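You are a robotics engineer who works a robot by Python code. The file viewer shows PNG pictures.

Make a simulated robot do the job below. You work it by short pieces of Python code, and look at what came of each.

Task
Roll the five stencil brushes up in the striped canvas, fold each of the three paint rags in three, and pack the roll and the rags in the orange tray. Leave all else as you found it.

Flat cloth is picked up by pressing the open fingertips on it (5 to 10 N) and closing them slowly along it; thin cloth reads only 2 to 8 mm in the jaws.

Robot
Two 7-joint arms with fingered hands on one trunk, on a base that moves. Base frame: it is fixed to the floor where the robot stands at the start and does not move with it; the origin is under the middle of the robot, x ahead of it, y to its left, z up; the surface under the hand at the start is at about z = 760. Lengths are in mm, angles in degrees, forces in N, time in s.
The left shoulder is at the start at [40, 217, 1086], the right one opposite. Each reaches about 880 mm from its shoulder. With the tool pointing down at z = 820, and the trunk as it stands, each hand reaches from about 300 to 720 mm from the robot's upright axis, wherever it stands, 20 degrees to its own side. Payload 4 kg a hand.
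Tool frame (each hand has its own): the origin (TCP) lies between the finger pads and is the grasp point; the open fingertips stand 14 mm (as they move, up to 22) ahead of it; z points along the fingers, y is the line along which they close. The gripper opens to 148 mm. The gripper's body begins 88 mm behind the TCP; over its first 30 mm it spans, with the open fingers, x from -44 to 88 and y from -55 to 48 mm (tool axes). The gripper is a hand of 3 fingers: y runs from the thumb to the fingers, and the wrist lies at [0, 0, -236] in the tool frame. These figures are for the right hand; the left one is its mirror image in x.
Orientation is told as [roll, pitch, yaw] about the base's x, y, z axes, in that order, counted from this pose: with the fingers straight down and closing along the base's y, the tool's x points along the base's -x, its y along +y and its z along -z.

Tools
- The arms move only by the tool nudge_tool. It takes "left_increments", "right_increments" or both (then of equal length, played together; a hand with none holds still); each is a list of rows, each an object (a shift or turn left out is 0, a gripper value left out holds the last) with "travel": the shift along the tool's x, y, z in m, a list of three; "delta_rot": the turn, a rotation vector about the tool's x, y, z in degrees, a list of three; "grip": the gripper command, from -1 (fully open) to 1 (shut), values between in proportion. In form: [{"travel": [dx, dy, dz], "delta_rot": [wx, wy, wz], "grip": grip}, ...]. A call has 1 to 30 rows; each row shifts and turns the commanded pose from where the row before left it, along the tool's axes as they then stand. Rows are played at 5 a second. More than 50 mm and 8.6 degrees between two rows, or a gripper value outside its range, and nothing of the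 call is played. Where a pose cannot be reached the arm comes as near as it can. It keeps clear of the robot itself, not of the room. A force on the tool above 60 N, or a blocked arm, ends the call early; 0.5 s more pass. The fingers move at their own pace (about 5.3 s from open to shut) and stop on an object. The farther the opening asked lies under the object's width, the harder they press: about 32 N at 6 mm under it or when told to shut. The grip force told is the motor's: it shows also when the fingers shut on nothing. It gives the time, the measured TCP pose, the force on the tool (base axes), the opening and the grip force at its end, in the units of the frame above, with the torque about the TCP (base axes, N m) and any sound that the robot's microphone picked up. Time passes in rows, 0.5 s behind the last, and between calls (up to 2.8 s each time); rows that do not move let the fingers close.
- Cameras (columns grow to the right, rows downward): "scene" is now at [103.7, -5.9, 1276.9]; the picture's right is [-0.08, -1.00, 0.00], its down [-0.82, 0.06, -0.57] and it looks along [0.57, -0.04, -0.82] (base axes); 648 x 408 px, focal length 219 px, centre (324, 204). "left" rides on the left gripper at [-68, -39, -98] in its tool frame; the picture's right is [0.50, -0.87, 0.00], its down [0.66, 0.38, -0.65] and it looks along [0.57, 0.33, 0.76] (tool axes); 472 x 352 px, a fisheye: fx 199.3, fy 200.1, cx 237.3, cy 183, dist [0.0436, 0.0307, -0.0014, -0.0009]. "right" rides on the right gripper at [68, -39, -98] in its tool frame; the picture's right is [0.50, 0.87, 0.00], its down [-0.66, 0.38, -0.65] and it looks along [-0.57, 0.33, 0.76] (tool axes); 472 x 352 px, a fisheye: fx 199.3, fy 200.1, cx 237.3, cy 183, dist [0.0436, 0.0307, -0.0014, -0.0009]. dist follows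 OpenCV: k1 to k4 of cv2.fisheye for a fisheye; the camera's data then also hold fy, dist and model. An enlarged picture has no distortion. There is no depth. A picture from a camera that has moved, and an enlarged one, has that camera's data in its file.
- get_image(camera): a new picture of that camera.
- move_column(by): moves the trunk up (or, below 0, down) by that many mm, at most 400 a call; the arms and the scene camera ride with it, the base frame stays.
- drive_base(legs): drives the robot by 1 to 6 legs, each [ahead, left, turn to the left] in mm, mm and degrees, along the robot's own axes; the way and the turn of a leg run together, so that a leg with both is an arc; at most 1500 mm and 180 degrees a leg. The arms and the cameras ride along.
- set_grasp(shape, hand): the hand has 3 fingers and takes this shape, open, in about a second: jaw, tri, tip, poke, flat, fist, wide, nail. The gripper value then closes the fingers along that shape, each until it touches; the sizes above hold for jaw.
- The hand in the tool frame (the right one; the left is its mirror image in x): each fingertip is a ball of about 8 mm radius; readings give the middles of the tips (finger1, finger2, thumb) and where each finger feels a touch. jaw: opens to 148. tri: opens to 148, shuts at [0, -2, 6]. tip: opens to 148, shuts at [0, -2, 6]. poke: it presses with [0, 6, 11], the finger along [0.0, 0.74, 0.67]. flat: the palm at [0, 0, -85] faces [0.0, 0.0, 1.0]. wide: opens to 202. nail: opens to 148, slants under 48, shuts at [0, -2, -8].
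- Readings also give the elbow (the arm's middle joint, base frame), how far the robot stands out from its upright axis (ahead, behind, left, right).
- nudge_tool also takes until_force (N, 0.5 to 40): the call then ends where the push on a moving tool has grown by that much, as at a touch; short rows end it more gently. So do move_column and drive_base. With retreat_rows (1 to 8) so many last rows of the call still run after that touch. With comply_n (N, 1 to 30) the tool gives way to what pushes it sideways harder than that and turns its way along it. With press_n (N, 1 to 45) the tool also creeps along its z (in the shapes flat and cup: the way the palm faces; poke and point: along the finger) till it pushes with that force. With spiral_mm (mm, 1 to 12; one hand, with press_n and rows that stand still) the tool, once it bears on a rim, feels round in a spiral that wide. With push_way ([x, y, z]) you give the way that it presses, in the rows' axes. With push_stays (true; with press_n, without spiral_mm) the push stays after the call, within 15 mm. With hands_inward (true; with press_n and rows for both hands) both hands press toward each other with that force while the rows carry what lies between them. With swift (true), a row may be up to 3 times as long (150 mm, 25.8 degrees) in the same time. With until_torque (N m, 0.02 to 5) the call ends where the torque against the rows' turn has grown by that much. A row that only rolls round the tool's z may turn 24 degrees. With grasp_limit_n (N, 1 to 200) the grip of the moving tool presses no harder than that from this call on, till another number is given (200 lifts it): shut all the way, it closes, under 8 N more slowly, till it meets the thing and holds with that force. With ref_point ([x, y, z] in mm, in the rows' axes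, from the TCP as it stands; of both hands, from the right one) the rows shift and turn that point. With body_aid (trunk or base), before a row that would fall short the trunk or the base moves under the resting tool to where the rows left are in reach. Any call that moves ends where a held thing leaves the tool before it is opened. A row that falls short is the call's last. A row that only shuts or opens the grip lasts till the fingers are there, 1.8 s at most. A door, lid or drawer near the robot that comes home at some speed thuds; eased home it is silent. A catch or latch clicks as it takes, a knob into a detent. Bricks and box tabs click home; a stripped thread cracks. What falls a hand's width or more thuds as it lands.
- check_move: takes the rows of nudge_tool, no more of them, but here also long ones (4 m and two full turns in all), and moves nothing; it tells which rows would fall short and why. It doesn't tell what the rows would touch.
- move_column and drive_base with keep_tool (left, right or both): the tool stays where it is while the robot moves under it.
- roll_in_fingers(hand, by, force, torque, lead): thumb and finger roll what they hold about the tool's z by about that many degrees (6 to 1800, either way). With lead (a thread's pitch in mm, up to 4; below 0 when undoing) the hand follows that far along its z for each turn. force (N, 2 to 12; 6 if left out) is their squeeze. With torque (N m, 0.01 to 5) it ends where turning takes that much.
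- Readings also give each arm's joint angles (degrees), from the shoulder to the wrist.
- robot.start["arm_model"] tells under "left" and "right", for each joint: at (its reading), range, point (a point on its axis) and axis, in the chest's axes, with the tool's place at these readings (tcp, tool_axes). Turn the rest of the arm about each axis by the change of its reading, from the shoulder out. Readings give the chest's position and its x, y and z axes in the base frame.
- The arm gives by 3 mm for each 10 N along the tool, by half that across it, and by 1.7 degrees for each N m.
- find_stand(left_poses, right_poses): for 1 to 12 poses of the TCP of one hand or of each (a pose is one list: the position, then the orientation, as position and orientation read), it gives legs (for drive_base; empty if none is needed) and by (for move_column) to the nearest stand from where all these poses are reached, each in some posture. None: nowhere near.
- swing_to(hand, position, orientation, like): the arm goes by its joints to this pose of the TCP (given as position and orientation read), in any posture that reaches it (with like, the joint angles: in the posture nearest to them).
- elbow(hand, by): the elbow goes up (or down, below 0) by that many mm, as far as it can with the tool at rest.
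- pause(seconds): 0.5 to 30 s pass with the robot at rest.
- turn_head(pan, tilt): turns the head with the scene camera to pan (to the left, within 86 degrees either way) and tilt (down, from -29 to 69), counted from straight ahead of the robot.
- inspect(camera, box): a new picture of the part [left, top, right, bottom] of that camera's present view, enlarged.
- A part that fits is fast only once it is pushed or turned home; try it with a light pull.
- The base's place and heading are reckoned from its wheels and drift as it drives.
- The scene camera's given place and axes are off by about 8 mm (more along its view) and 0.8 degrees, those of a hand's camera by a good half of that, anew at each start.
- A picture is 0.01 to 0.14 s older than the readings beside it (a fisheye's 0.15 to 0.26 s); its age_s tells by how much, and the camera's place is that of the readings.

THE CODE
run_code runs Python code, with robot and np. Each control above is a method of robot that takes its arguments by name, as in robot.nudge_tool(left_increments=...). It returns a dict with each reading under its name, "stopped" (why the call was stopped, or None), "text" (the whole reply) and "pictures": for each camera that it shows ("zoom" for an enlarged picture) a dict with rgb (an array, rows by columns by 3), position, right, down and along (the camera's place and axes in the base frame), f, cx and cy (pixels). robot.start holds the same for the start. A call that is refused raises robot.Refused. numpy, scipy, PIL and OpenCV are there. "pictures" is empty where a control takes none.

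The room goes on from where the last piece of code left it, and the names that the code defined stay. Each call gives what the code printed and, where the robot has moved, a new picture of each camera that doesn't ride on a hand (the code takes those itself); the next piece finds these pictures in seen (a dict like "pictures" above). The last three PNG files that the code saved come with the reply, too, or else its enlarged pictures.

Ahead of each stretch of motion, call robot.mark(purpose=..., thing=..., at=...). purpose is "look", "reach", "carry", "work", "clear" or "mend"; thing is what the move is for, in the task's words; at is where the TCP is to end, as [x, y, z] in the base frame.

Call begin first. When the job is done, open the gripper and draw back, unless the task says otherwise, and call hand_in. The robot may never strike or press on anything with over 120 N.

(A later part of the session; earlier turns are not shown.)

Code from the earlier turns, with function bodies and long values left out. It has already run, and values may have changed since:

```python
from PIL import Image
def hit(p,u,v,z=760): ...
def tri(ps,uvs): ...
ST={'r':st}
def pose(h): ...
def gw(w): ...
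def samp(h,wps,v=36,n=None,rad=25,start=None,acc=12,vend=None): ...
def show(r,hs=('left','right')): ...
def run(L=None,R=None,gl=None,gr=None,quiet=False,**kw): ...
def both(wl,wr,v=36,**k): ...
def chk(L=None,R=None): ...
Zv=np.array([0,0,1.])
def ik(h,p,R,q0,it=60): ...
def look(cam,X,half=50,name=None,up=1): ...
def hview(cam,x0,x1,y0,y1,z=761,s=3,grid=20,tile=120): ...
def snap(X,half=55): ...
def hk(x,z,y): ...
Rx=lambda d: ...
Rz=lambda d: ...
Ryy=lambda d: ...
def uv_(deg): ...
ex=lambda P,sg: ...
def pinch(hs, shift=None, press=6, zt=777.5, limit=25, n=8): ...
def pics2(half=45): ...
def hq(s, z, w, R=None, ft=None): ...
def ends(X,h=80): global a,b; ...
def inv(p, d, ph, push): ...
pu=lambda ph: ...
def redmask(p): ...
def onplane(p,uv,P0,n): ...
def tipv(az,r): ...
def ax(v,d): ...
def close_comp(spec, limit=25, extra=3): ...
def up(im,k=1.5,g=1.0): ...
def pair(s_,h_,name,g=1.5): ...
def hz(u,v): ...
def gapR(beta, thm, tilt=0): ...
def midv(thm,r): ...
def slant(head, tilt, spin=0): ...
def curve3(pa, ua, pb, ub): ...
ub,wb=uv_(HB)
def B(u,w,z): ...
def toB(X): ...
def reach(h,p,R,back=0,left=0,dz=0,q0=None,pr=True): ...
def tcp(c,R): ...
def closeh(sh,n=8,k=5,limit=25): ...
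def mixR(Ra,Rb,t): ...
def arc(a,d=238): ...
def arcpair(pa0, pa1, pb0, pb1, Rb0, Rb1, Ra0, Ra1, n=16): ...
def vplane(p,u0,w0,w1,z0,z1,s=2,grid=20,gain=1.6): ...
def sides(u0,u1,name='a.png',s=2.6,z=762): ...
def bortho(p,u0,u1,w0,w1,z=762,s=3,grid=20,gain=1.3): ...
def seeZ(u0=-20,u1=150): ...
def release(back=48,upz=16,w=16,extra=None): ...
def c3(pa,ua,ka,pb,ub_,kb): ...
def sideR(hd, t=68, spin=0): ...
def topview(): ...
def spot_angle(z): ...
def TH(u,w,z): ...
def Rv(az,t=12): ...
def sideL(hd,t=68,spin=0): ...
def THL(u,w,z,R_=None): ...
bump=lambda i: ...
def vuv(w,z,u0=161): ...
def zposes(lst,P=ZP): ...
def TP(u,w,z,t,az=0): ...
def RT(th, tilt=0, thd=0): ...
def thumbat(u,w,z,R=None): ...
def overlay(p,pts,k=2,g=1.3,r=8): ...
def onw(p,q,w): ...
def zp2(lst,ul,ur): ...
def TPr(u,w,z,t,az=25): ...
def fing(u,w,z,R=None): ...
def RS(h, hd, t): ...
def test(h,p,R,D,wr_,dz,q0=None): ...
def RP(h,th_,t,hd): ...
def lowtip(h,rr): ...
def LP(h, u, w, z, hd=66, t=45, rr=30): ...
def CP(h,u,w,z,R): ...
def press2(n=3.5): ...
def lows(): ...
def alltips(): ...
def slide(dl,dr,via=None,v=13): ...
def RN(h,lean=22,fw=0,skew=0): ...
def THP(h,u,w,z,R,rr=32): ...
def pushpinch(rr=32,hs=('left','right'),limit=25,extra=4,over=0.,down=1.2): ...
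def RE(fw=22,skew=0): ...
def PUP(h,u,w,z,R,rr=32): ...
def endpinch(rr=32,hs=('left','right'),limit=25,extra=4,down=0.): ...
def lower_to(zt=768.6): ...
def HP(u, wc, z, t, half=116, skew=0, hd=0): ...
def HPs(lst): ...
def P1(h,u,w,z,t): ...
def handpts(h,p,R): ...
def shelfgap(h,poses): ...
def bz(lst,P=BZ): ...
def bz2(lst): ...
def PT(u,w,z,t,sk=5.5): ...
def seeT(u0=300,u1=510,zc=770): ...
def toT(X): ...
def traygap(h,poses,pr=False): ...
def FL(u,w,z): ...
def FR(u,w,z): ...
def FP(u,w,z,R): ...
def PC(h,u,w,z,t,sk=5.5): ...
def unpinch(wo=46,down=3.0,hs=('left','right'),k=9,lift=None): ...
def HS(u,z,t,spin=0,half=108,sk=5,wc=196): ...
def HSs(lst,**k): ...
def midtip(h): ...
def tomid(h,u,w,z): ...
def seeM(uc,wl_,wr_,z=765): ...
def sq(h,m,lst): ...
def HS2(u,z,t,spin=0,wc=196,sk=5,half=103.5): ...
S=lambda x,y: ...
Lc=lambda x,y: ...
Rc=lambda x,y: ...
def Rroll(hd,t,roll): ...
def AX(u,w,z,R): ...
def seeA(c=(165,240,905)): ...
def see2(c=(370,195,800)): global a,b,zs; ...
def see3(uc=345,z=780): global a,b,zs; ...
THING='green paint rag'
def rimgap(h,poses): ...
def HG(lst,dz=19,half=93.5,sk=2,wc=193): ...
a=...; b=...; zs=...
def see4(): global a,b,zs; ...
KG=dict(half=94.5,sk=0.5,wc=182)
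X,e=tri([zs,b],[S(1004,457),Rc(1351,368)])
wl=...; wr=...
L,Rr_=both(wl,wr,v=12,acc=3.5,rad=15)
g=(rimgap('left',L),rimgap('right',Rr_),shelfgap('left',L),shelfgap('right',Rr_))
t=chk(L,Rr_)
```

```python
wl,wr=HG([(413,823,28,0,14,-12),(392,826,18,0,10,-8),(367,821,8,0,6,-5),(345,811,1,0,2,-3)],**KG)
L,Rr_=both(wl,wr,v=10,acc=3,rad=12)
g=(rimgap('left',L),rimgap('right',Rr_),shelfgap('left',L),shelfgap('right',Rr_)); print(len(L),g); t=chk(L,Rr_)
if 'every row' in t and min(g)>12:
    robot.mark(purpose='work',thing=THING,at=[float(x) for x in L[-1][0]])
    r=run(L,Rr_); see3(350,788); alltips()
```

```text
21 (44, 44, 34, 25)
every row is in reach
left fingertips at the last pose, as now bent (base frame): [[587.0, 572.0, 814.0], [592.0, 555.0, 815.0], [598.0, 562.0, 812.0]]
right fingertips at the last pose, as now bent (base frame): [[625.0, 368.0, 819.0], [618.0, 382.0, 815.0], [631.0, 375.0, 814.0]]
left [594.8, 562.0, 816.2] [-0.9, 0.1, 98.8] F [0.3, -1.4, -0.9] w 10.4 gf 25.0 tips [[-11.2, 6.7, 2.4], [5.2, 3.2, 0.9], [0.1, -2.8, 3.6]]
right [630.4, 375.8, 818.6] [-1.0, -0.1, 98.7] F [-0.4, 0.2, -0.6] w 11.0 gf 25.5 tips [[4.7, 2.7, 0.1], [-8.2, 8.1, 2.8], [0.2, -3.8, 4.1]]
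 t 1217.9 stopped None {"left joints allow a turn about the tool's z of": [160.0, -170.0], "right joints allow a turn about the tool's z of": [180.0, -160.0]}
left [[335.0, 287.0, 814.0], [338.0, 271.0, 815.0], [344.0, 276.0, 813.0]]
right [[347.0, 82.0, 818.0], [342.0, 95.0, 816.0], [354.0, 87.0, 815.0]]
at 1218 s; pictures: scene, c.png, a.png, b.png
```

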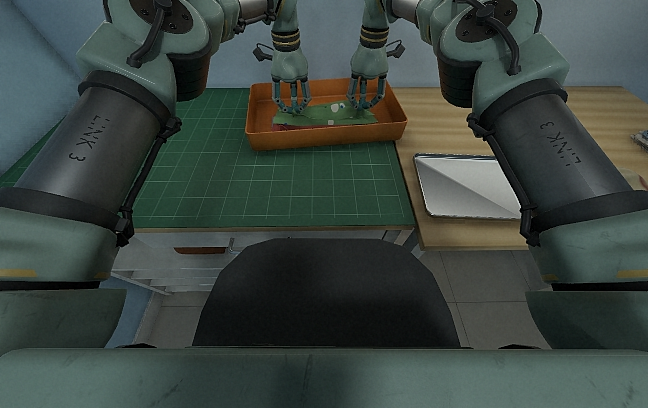

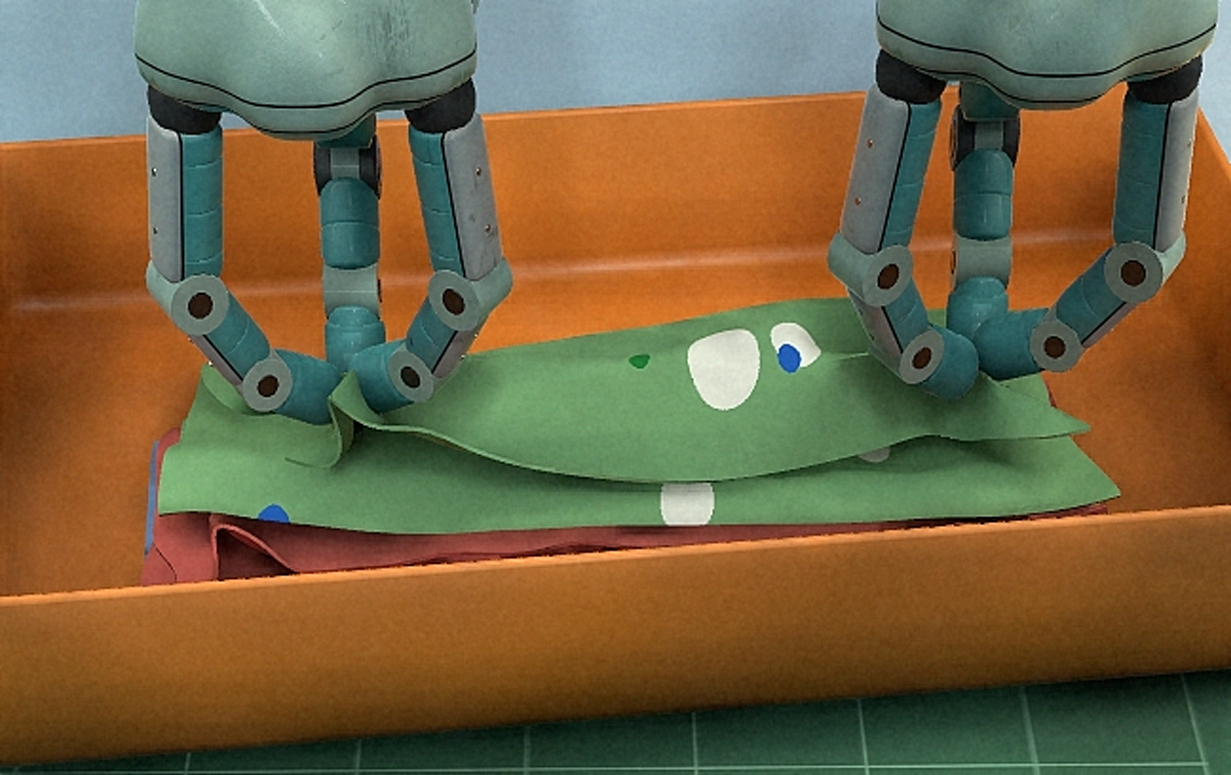

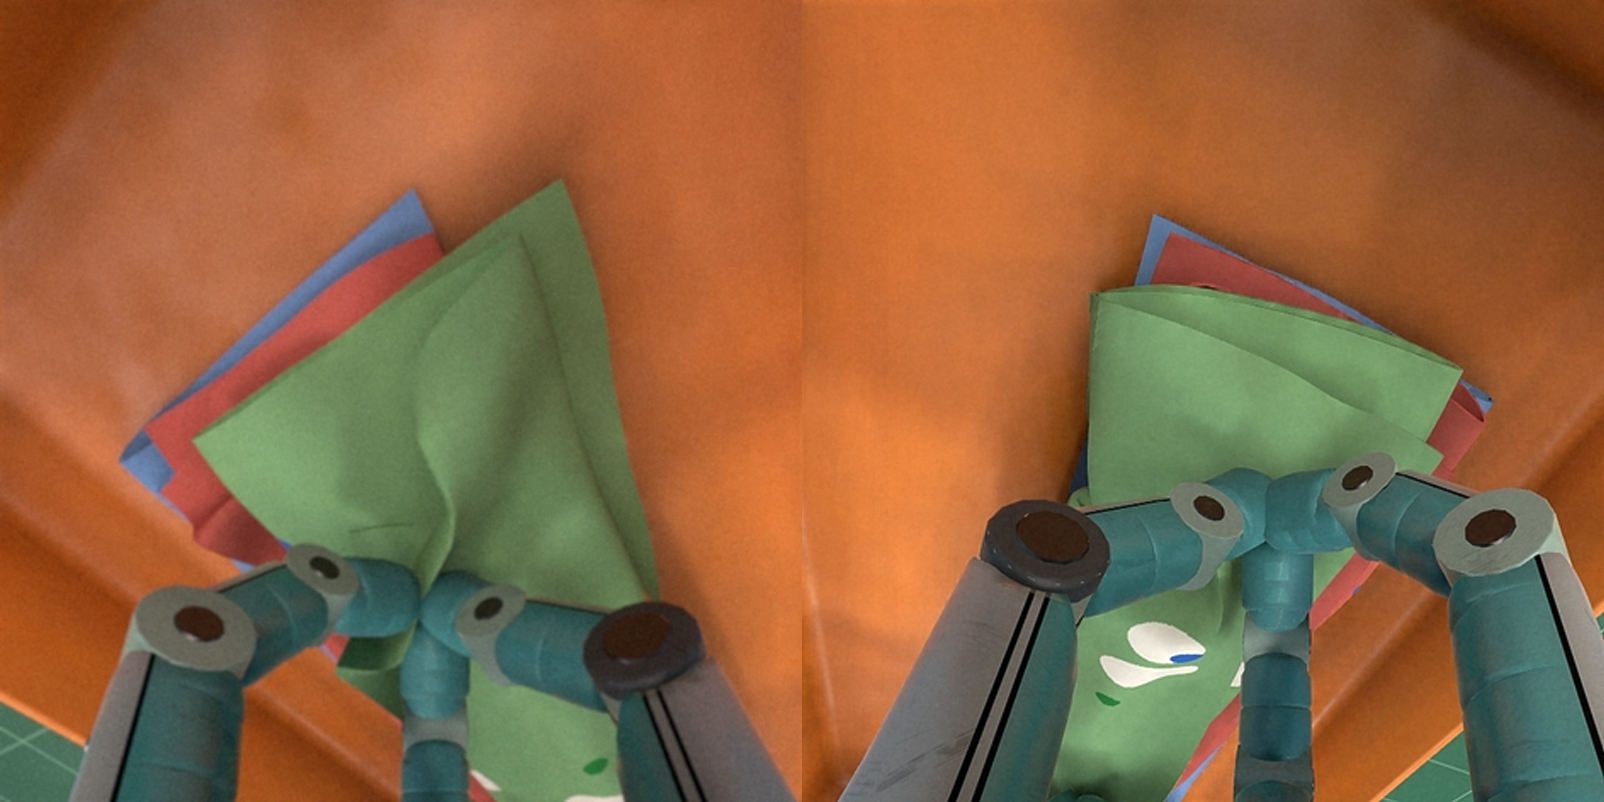

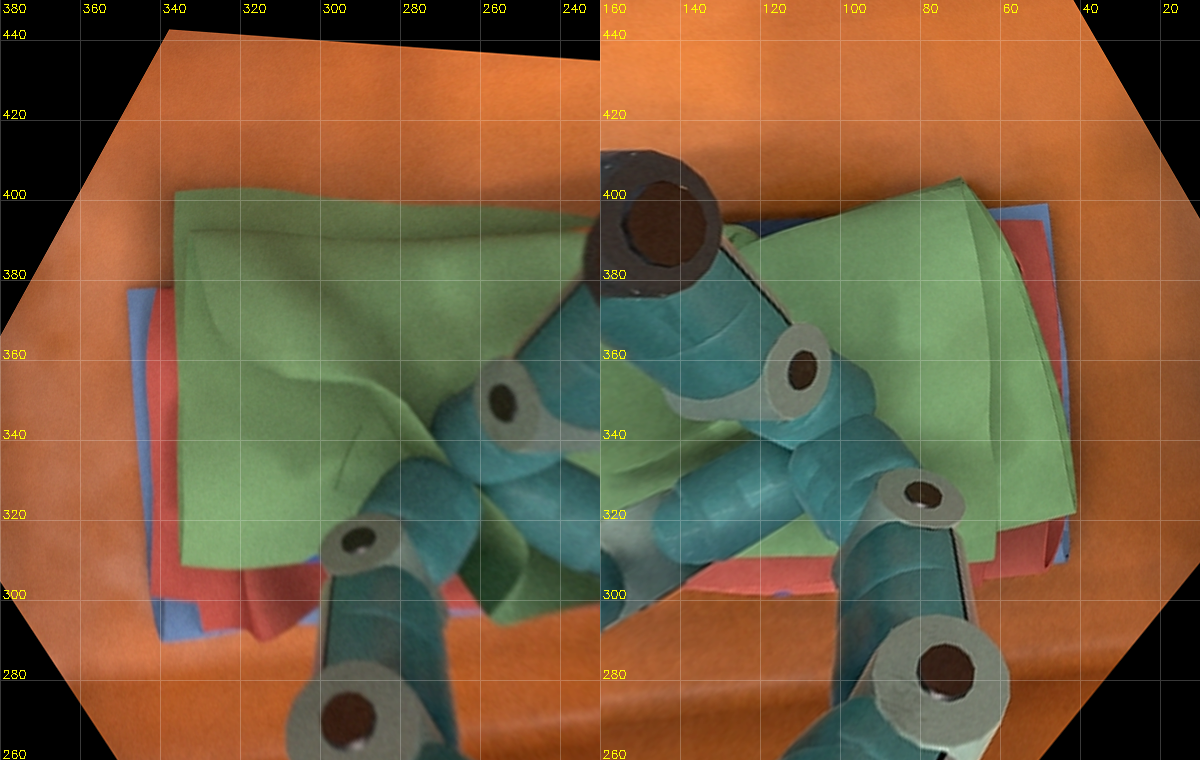

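```python
RG=RT(0.5,0,0.5)
L,Rr_=both([AX(336,287,805,RG),AX(334,288,790,RG)],[AX(344,86,805,RG),AX(343,86,790,RG)],v=5,acc=2.5,rad=4)
print(len(L),rimgap('left',L),rimgap('right',Rr_))
robot.mark(purpose='work',thing=THING,at=[float(x) for x in L[-1][0]])
r=run(L,Rr_); see3(350,786); alltips()
```

```text
8 46 40
left [584.8, 572.5, 796.0] [0.2, 0.1, 98.8] F [1.1, -4.2, 0.2] w 10.4 gf 25.1 tips [[-10.2, 6.5, 1.9], [5.2, 3.2, 0.9], [0.1, -2.8, 3.6]]
right [622.0, 373.9, 795.4] [0.1, -0.1, 98.8] F [-0.4, 1.1, 0.3] w 11.0 gf 25.4 tips [[4.7, 2.7, 0.1], [-8.2, 8.1, 2.8], [0.2, -3.8, 4.1]]
 t 1219.9 stopped None {"left joints allow a turn about the tool's z of": [170.0, -170.0], "right joints allow a turn about the tool's z of": [180.0, -160.0]}
left [[327.0, 298.0, 794.0], [330.0, 283.0, 795.0], [336.0, 288.0, 792.0]]
right [[338.0, 82.0, 795.0], [333.0, 94.0, 793.0], [345.0, 86.0, 791.0]]
at 1220 s; pictures: scene, c.png, a.png, b.png
```

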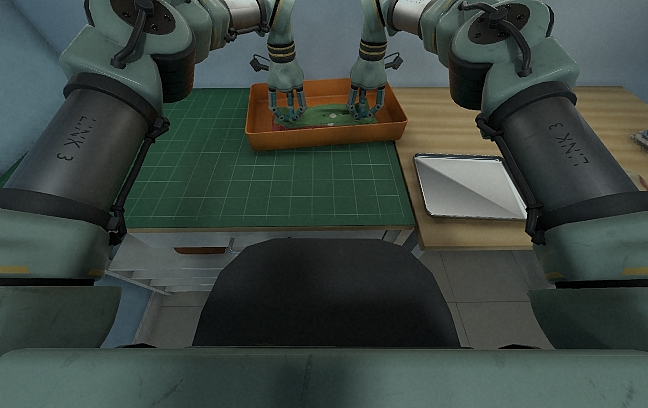

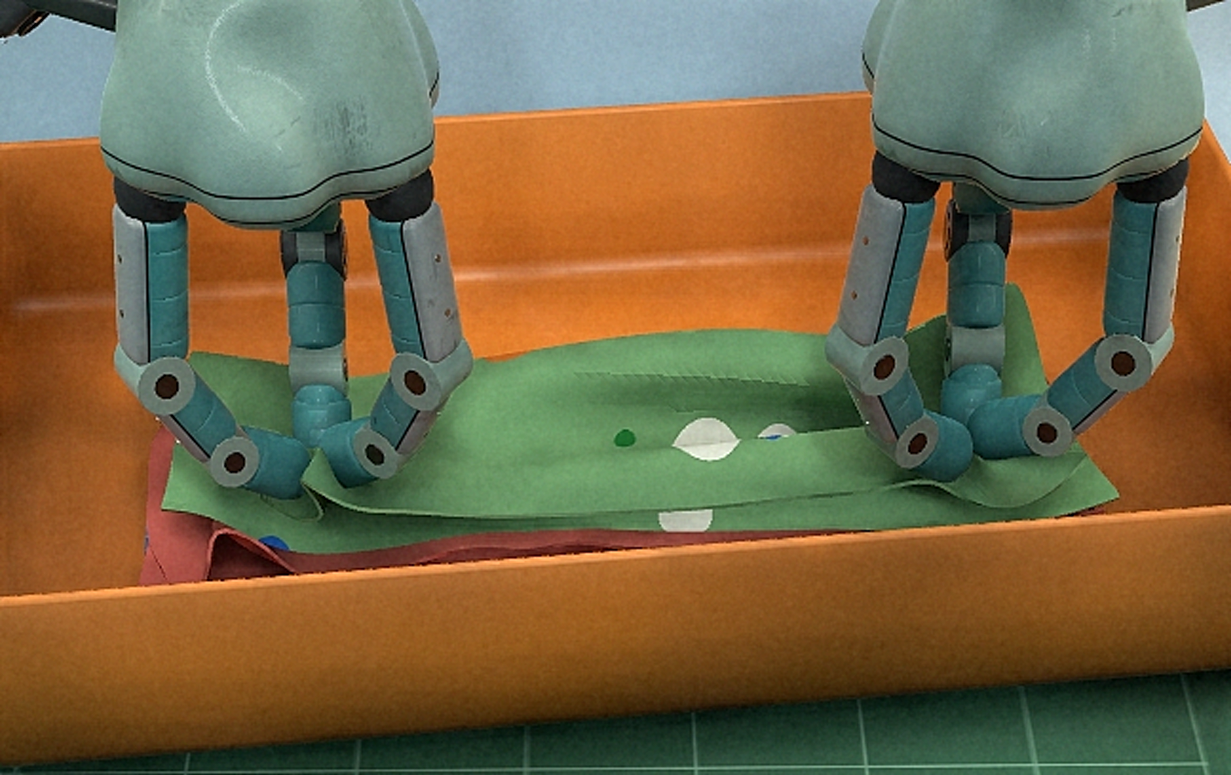

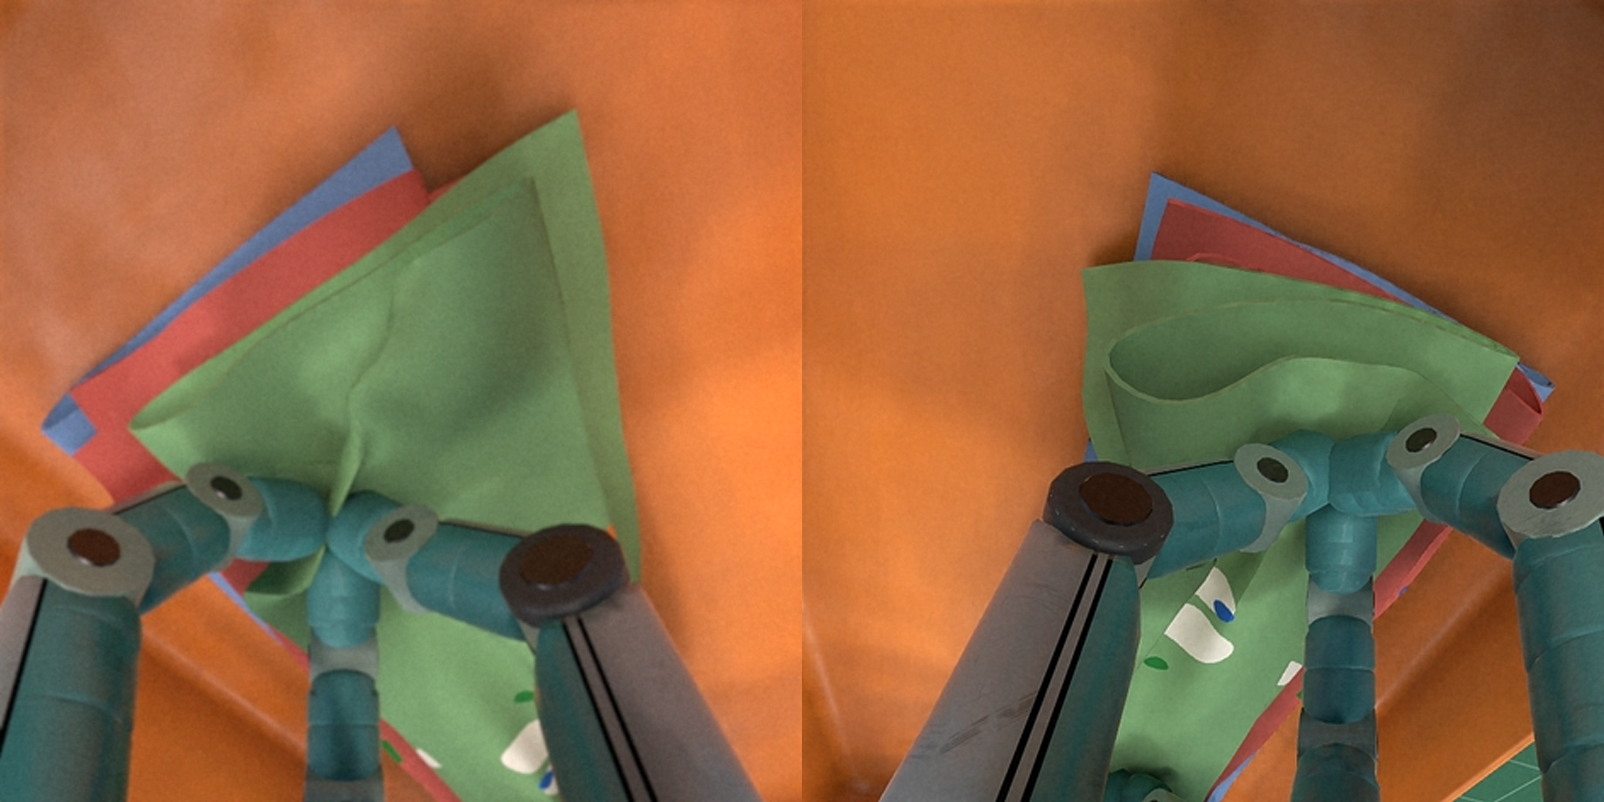

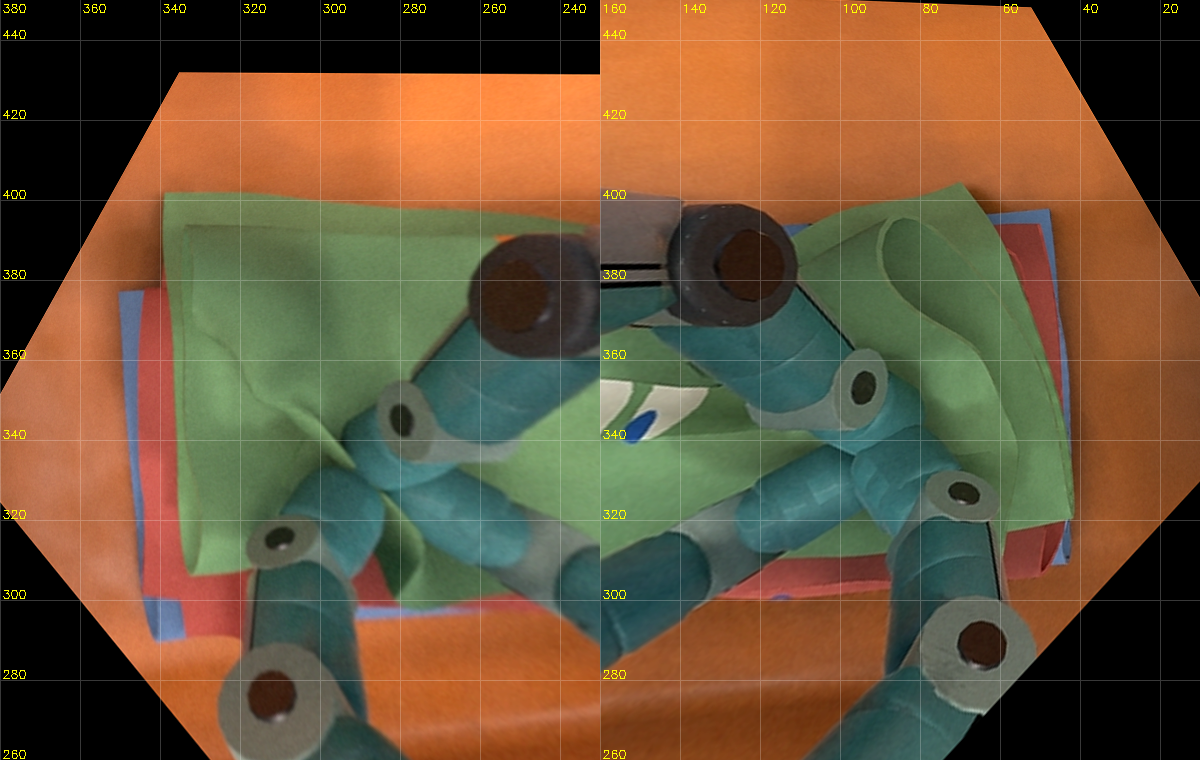

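```python
pl,Rl0=pose('left'); pr,Rr0=pose('right')
k=10
dl=10*ub+18*wb; dr=8*ub-4*wb
L=[(pl+dl*min(1,max(0,i-1)/k)-Zv*min(2.0,1.0*(i+1)),Rl0) for i in range(0,k+3)]
Rr_=[(pr+dr*min(1,max(0,i-1)/k)-Zv*min(1.5,0.75*(i+1)),Rr0) for i in range(0,k+3)]
gl=[None,gw(14)]+[gw(min(48,14+34*(i+1)/(k-1))) for i in range(k)]+[gw(48)]
gr=[None,gw(14)]+[gw(min(38,14+24*(i+1)/(k-2))) for i in range(k)]+[gw(38)]
print(rimgap('left',L),rimgap('right',Rr_))
robot.mark(purpose='clear',thing=THING,at=[float(x) for x in L[-1][0]])
r=run(L,Rr_,gl=gl,gr=gr); see3(350,786); alltips()
```

```text
28 38
left [592.4, 592.0, 793.8] [0.2, 0.1, 98.7] F [0.6, -1.9, -1.0] w 38.2 gf 2.4 tips [[-17.2, 11.0, 3.0], [16.9, 9.3, 3.1], [0.5, -24.8, 4.0]]
right [632.3, 371.7, 794.5] [0.1, -0.1, 98.8] F [-0.8, 0.0, 0.4] w 37.6 gf 0.0 tips [[23.5, 13.0, 5.8], [-24.7, 14.0, 5.9], [-0.3, -27.9, 6.3]]
 t 1223.4 stopped None {"left joints allow a turn about the tool's z of": [160.0, -180.0], "right joints allow a turn about the tool's z of": [200.0, -160.0]}
left [[332.0, 323.0, 791.0], [334.0, 289.0, 791.0], [368.0, 306.0, 790.0]]
right [[338.0, 59.0, 789.0], [337.0, 107.0, 789.0], [379.0, 83.0, 788.0]]
at 1224 s; pictures: scene, c.png, a.png, b.png
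```

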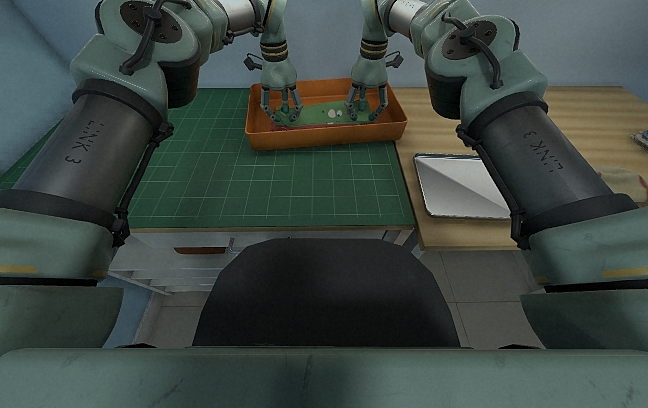

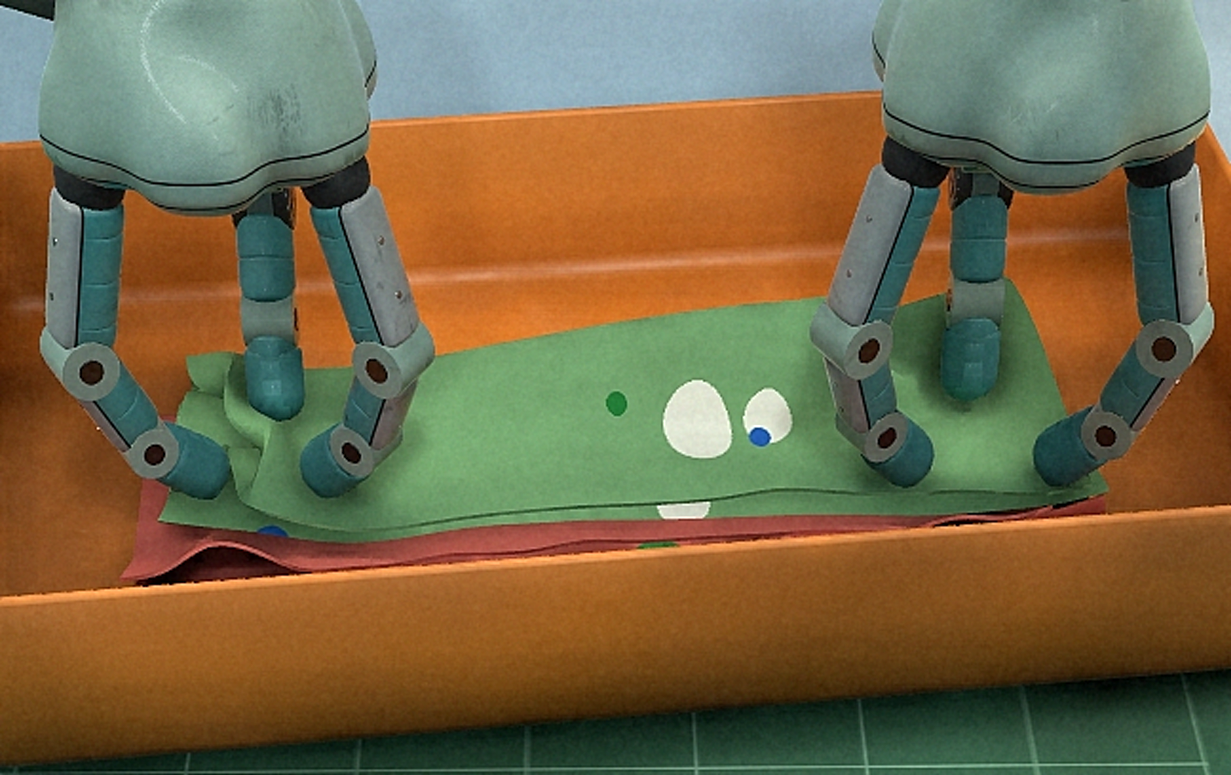

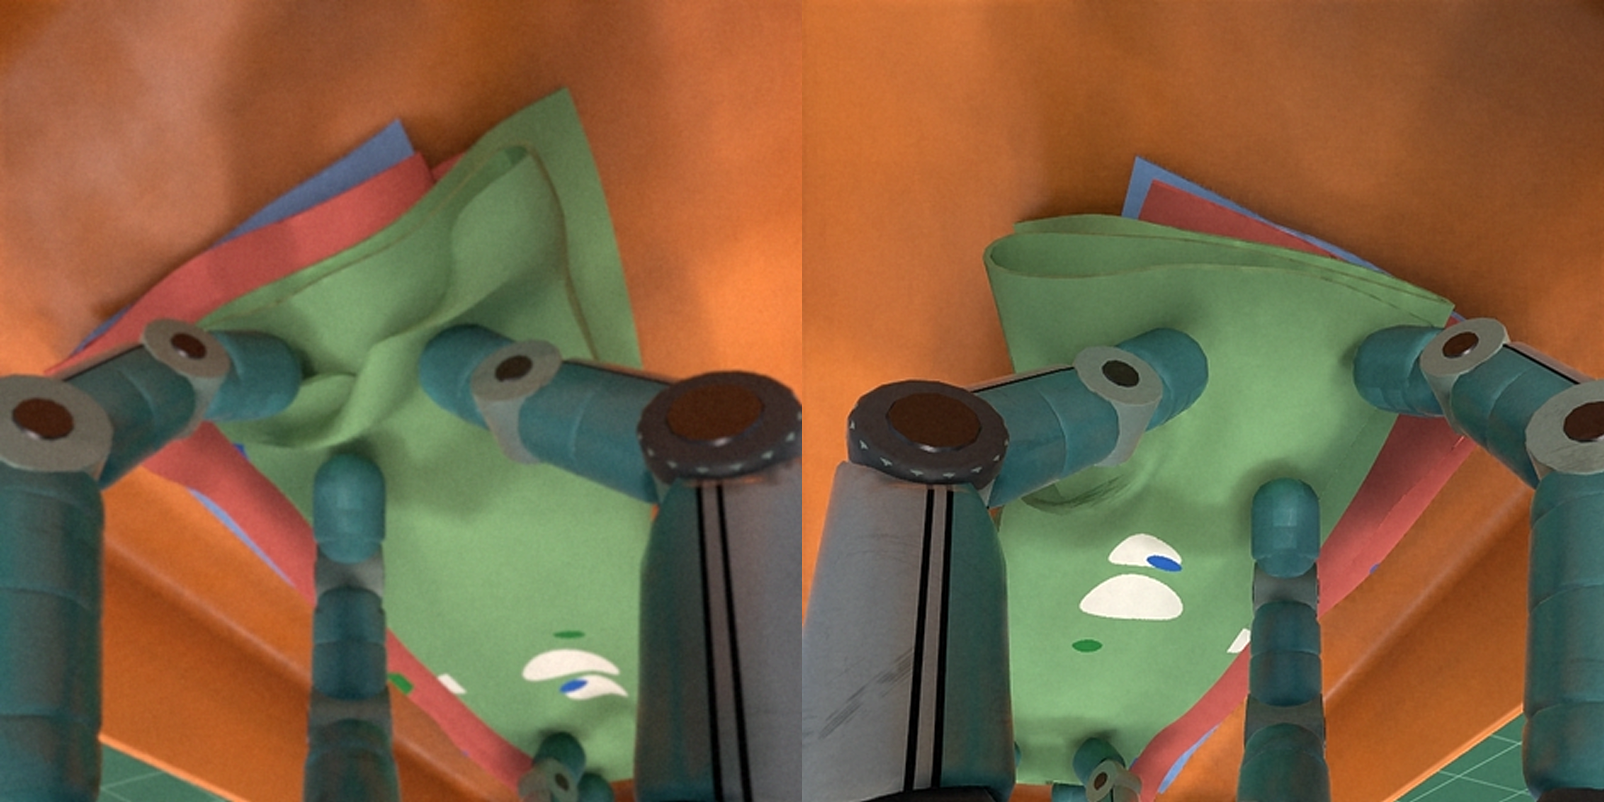

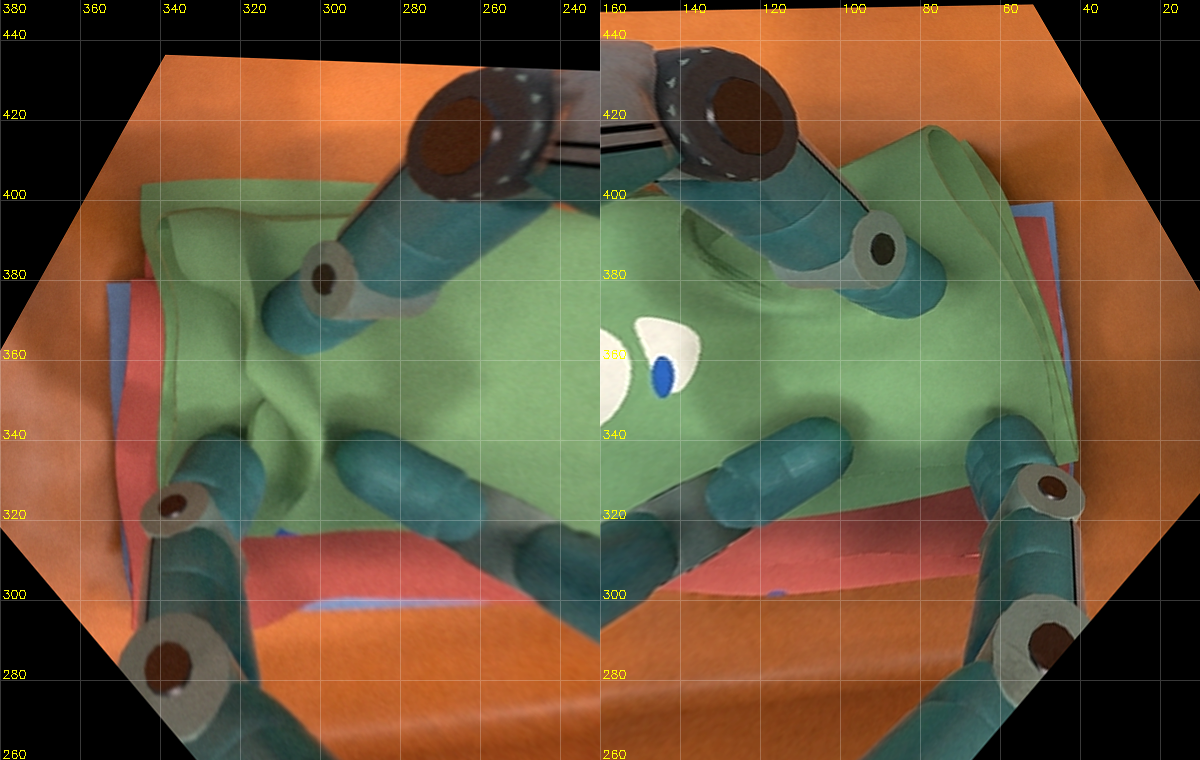

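```python
zs=look('scene',B(340,308,792),13); a=look('left',B(340,310,790),50)
Image.fromarray(up(zs['rgb'],1.9,1.8)).save('c.png'); Image.fromarray(up(a['rgb'],2,1.5)).save('a.png')
b=look('right',B(340,308,792),20); Image.fromarray(up(b['rgb'],2,1.5)).save('b.png')
r=robot.pause(seconds=0.5); ST['r']=r; alltips(); show(r)
```

```text
left [[332.0, 326.0, 788.0], [332.0, 286.0, 788.0], [370.0, 306.0, 788.0]]
right [[338.0, 59.0, 789.0], [337.0, 107.0, 789.0], [378.0, 83.0, 789.0]]
left [592.4, 591.8, 794.0] [0.2, 0.1, 98.7] F [0.6, -2.2, -0.3] w 35.0 gf 0.5 tips [[-19.7, 11.3, 6.1], [19.7, 11.7, 5.9], [0.0, -26.1, 6.3]]
right [632.3, 371.5, 794.6] [0.1, -0.1, 98.7] F [-0.9, -0.5, -0.2] w 37.6 gf 0.1 tips [[23.5, 13.0, 5.8], [-24.7, 14.0, 5.9], [-0.1, -27.3, 5.6]]
 t 1224.3 stopped None {'left_mean force': [0.55, -2.18, -0.18], 'right_mean force': [-0.77, -0.56, -0.15]}
at 1224 s; pictures: scene, c.png, a.png, b.png
```

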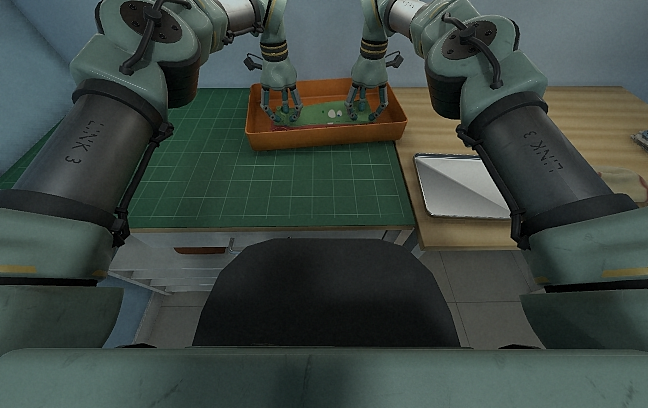

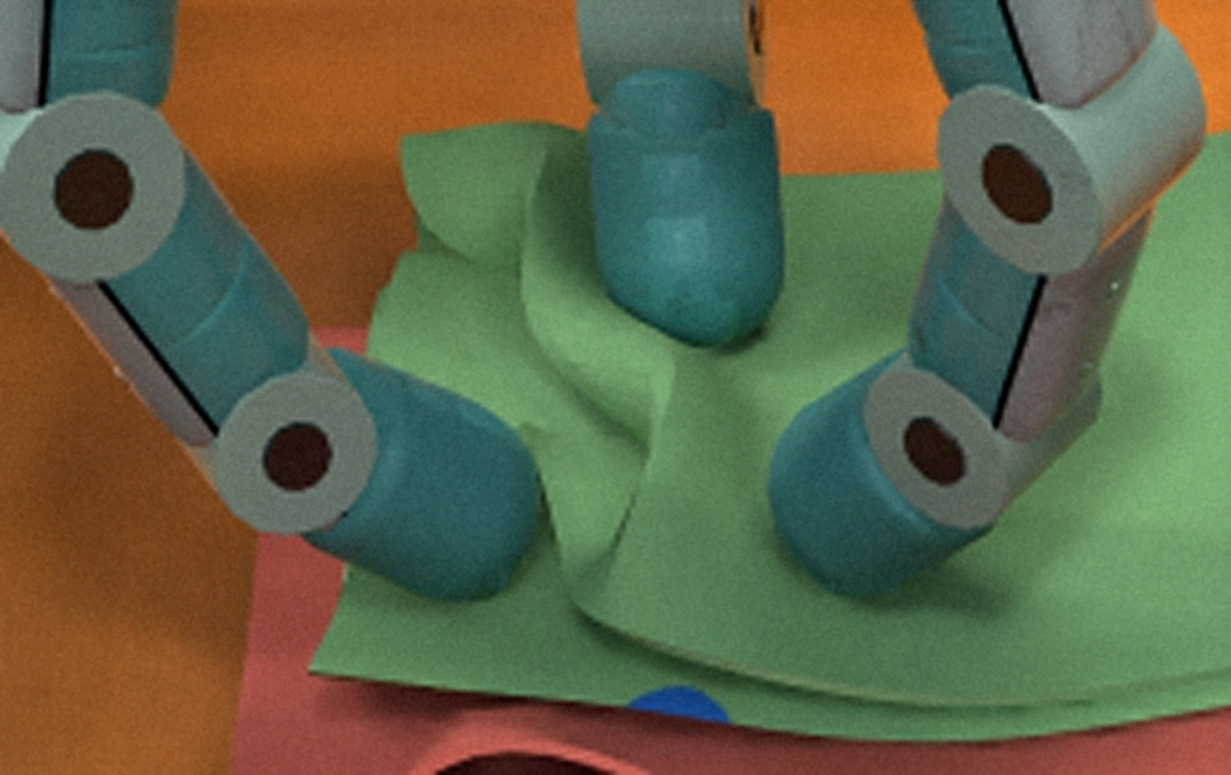

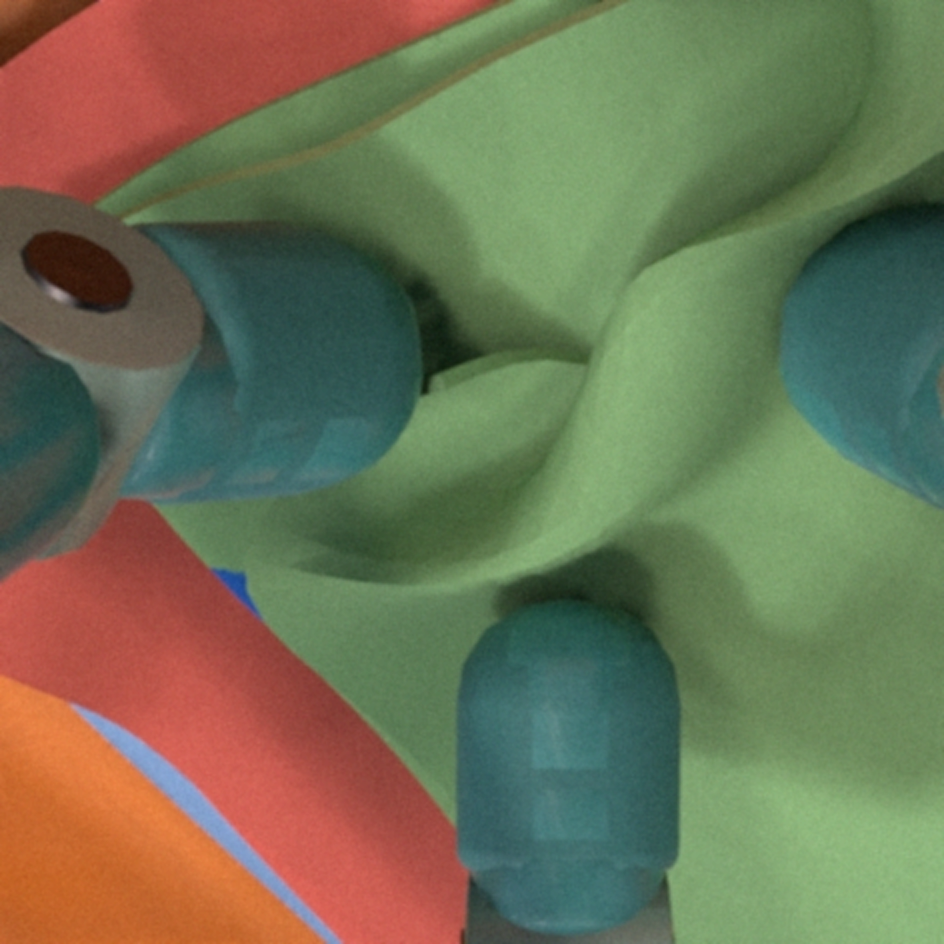

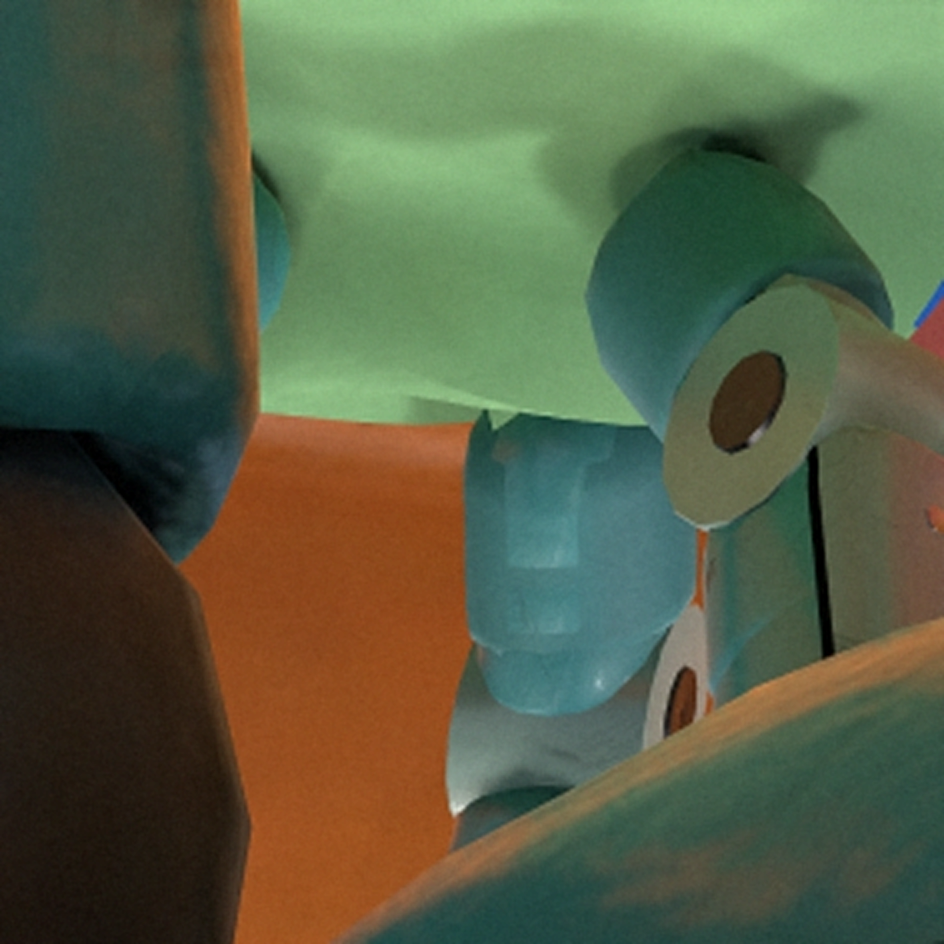

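```python
for nm,sp,lp in (('tip',(522,425),(432,378)),('ridge near end',(585,610),(300,565)),('pleat entry',(645,440),(585,362)),('far ridge',(525,290),(860,100)),('near fold corner',(310,670),None),('blue spot',(678,700),(235,585))):
    if lp: X,e=tri([zs,a],[S(*sp),np.array(lp)/2]); print(nm,toB(X).round(),e)
    else: print(nm,toB(hit(zs,*S(*sp),z=784)).round())
E=c3(a,[(300,565),(380,583),(450,583),(530,540),(575,440),(600,340),(640,270),(760,225)],2,zs,[(585,610),(620,540),(645,460),(668,380),(672,350),(600,300)],1.9)
Image.fromarray(bortho(a,300,385,270,350,z=786,s=10,grid=10,gain=1.5)).save('b.png')
```

```text
tip [341. 319. 788.] [array([-0.2,  0.6]), array([0.6, 0.5])]
ridge near end [321. 309. 784.] [array([11.7, -6.9]), array([-12.4,  -9.7])]
pleat entry [349. 310. 781.] [array([-3.7,  3.1]), array([4.7, 4. ])]
far ridge [374. 322. 782.] [array([ 6.2, -4.1]), array([-8.2, -6.9])]
near fold corner [309. 336. 784.]
blue spot [312. 303. 778.] [array([-3. ,  2.3]), array([3.3, 2.7])]
[[323.0, 309.0, 787.0], [329.0, 306.0, 790.0], [334.0, 305.0, 792.0], [341.0, 305.0, 791.0], [346.0, 307.0, 784.0], [349.0, 310.0, 777.0], [354.0, 311.0, 773.0], [363.0, 310.0, 773.0]]
at 1224 s; pictures: b.png
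```

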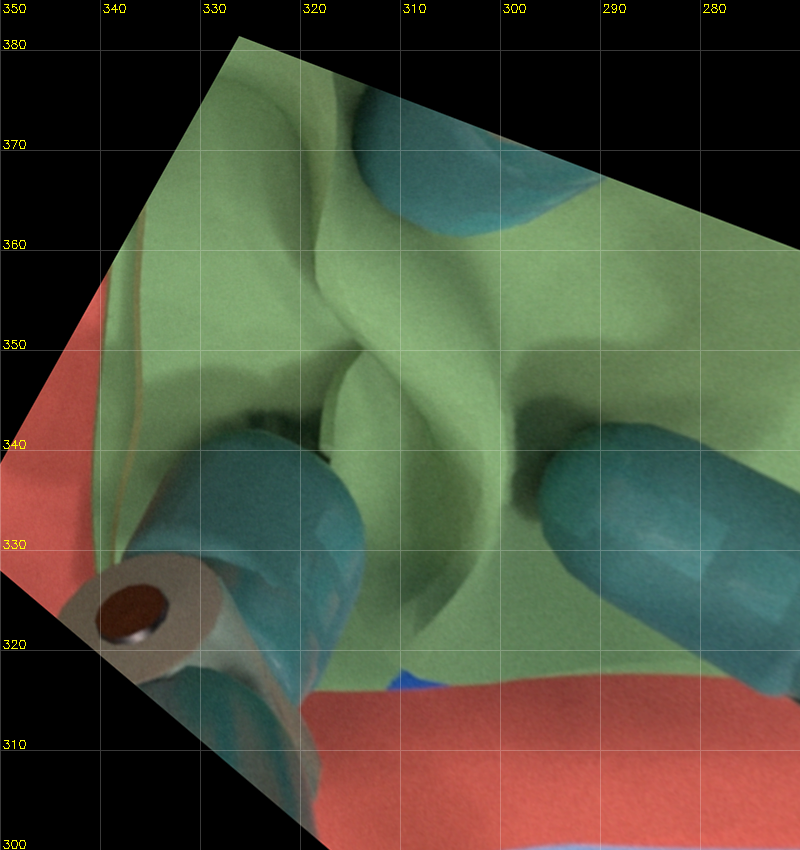

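```python
pl,Rl0=pose('left'); f1=np.array(ST['r']['left_fingertips'][0]); f1=np.array([-19.7,11.4,6.0])
d=Rl0@np.array([f1[0],f1[1],0]); d/=np.linalg.norm(d)
Rt=ax(np.cross(Zv,d),9)@Rl0
print([(Rt@np.array(x))[2].round(1) for x in ST['r']['left_fingertips']])
def OF(u,w,z,R=Rt): return (B(u,w,z)-R@f1,R)
L=samp('left',[OF(333,325,799,mixR(Rl0,Rt,.5)),OF(337,315,802),OF(337,314.5,785.5)],v=5,acc=2.5,rad=3); L+=[L[-1]]*2
print(len(L),rimgap('left',L),rimgap('left',[OF(319,337,785.5)]))
robot.mark(purpose='mend',thing=THING,at=[float(x) for x in OF(319,337,785.5)[0]])
r=run(L=L,gl=gw(32)); alltips()
zs=look('scene',B(340,308,792),16); a=look('left',B(340,310,790),60)
Image.fromarray(up(zs['rgb'],1.6,1.8)).save('c.png'); Image.fromarray(up(a['rgb'],1.8,1.5)).save('a.png')
```

```text
[np.float64(-9.6), np.float64(-4.0), np.float64(-4.3)]
17 28 8
left [595.9, 586.5, 809.5] [-3.7, 6.3, 98.4] F [0.2, -0.5, -1.1] w 30.0 gf 0.0 tips [[-19.7, 11.3, 6.1], [19.7, 11.7, 5.9], [-0.3, -23.7, 5.2]]
 t 1226.6 stopped stopped in row 9 (left hand): the held thing left the tool; the commanded pose is now the measured one {"left joints allow a turn about the tool's z of": [170.0, -170.0], 'stopped in row 9 (left hand)': 'the held thing left the tool; the commanded pose is now the measured one'}
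left [[335.0, 319.0, 801.0], [335.0, 280.0, 805.0], [370.0, 300.0, 806.0]]
right [[338.0, 59.0, 789.0], [337.0, 107.0, 789.0], [378.0, 83.0, 789.0]]
at 1227 s; pictures: scene, c.png, a.png
```

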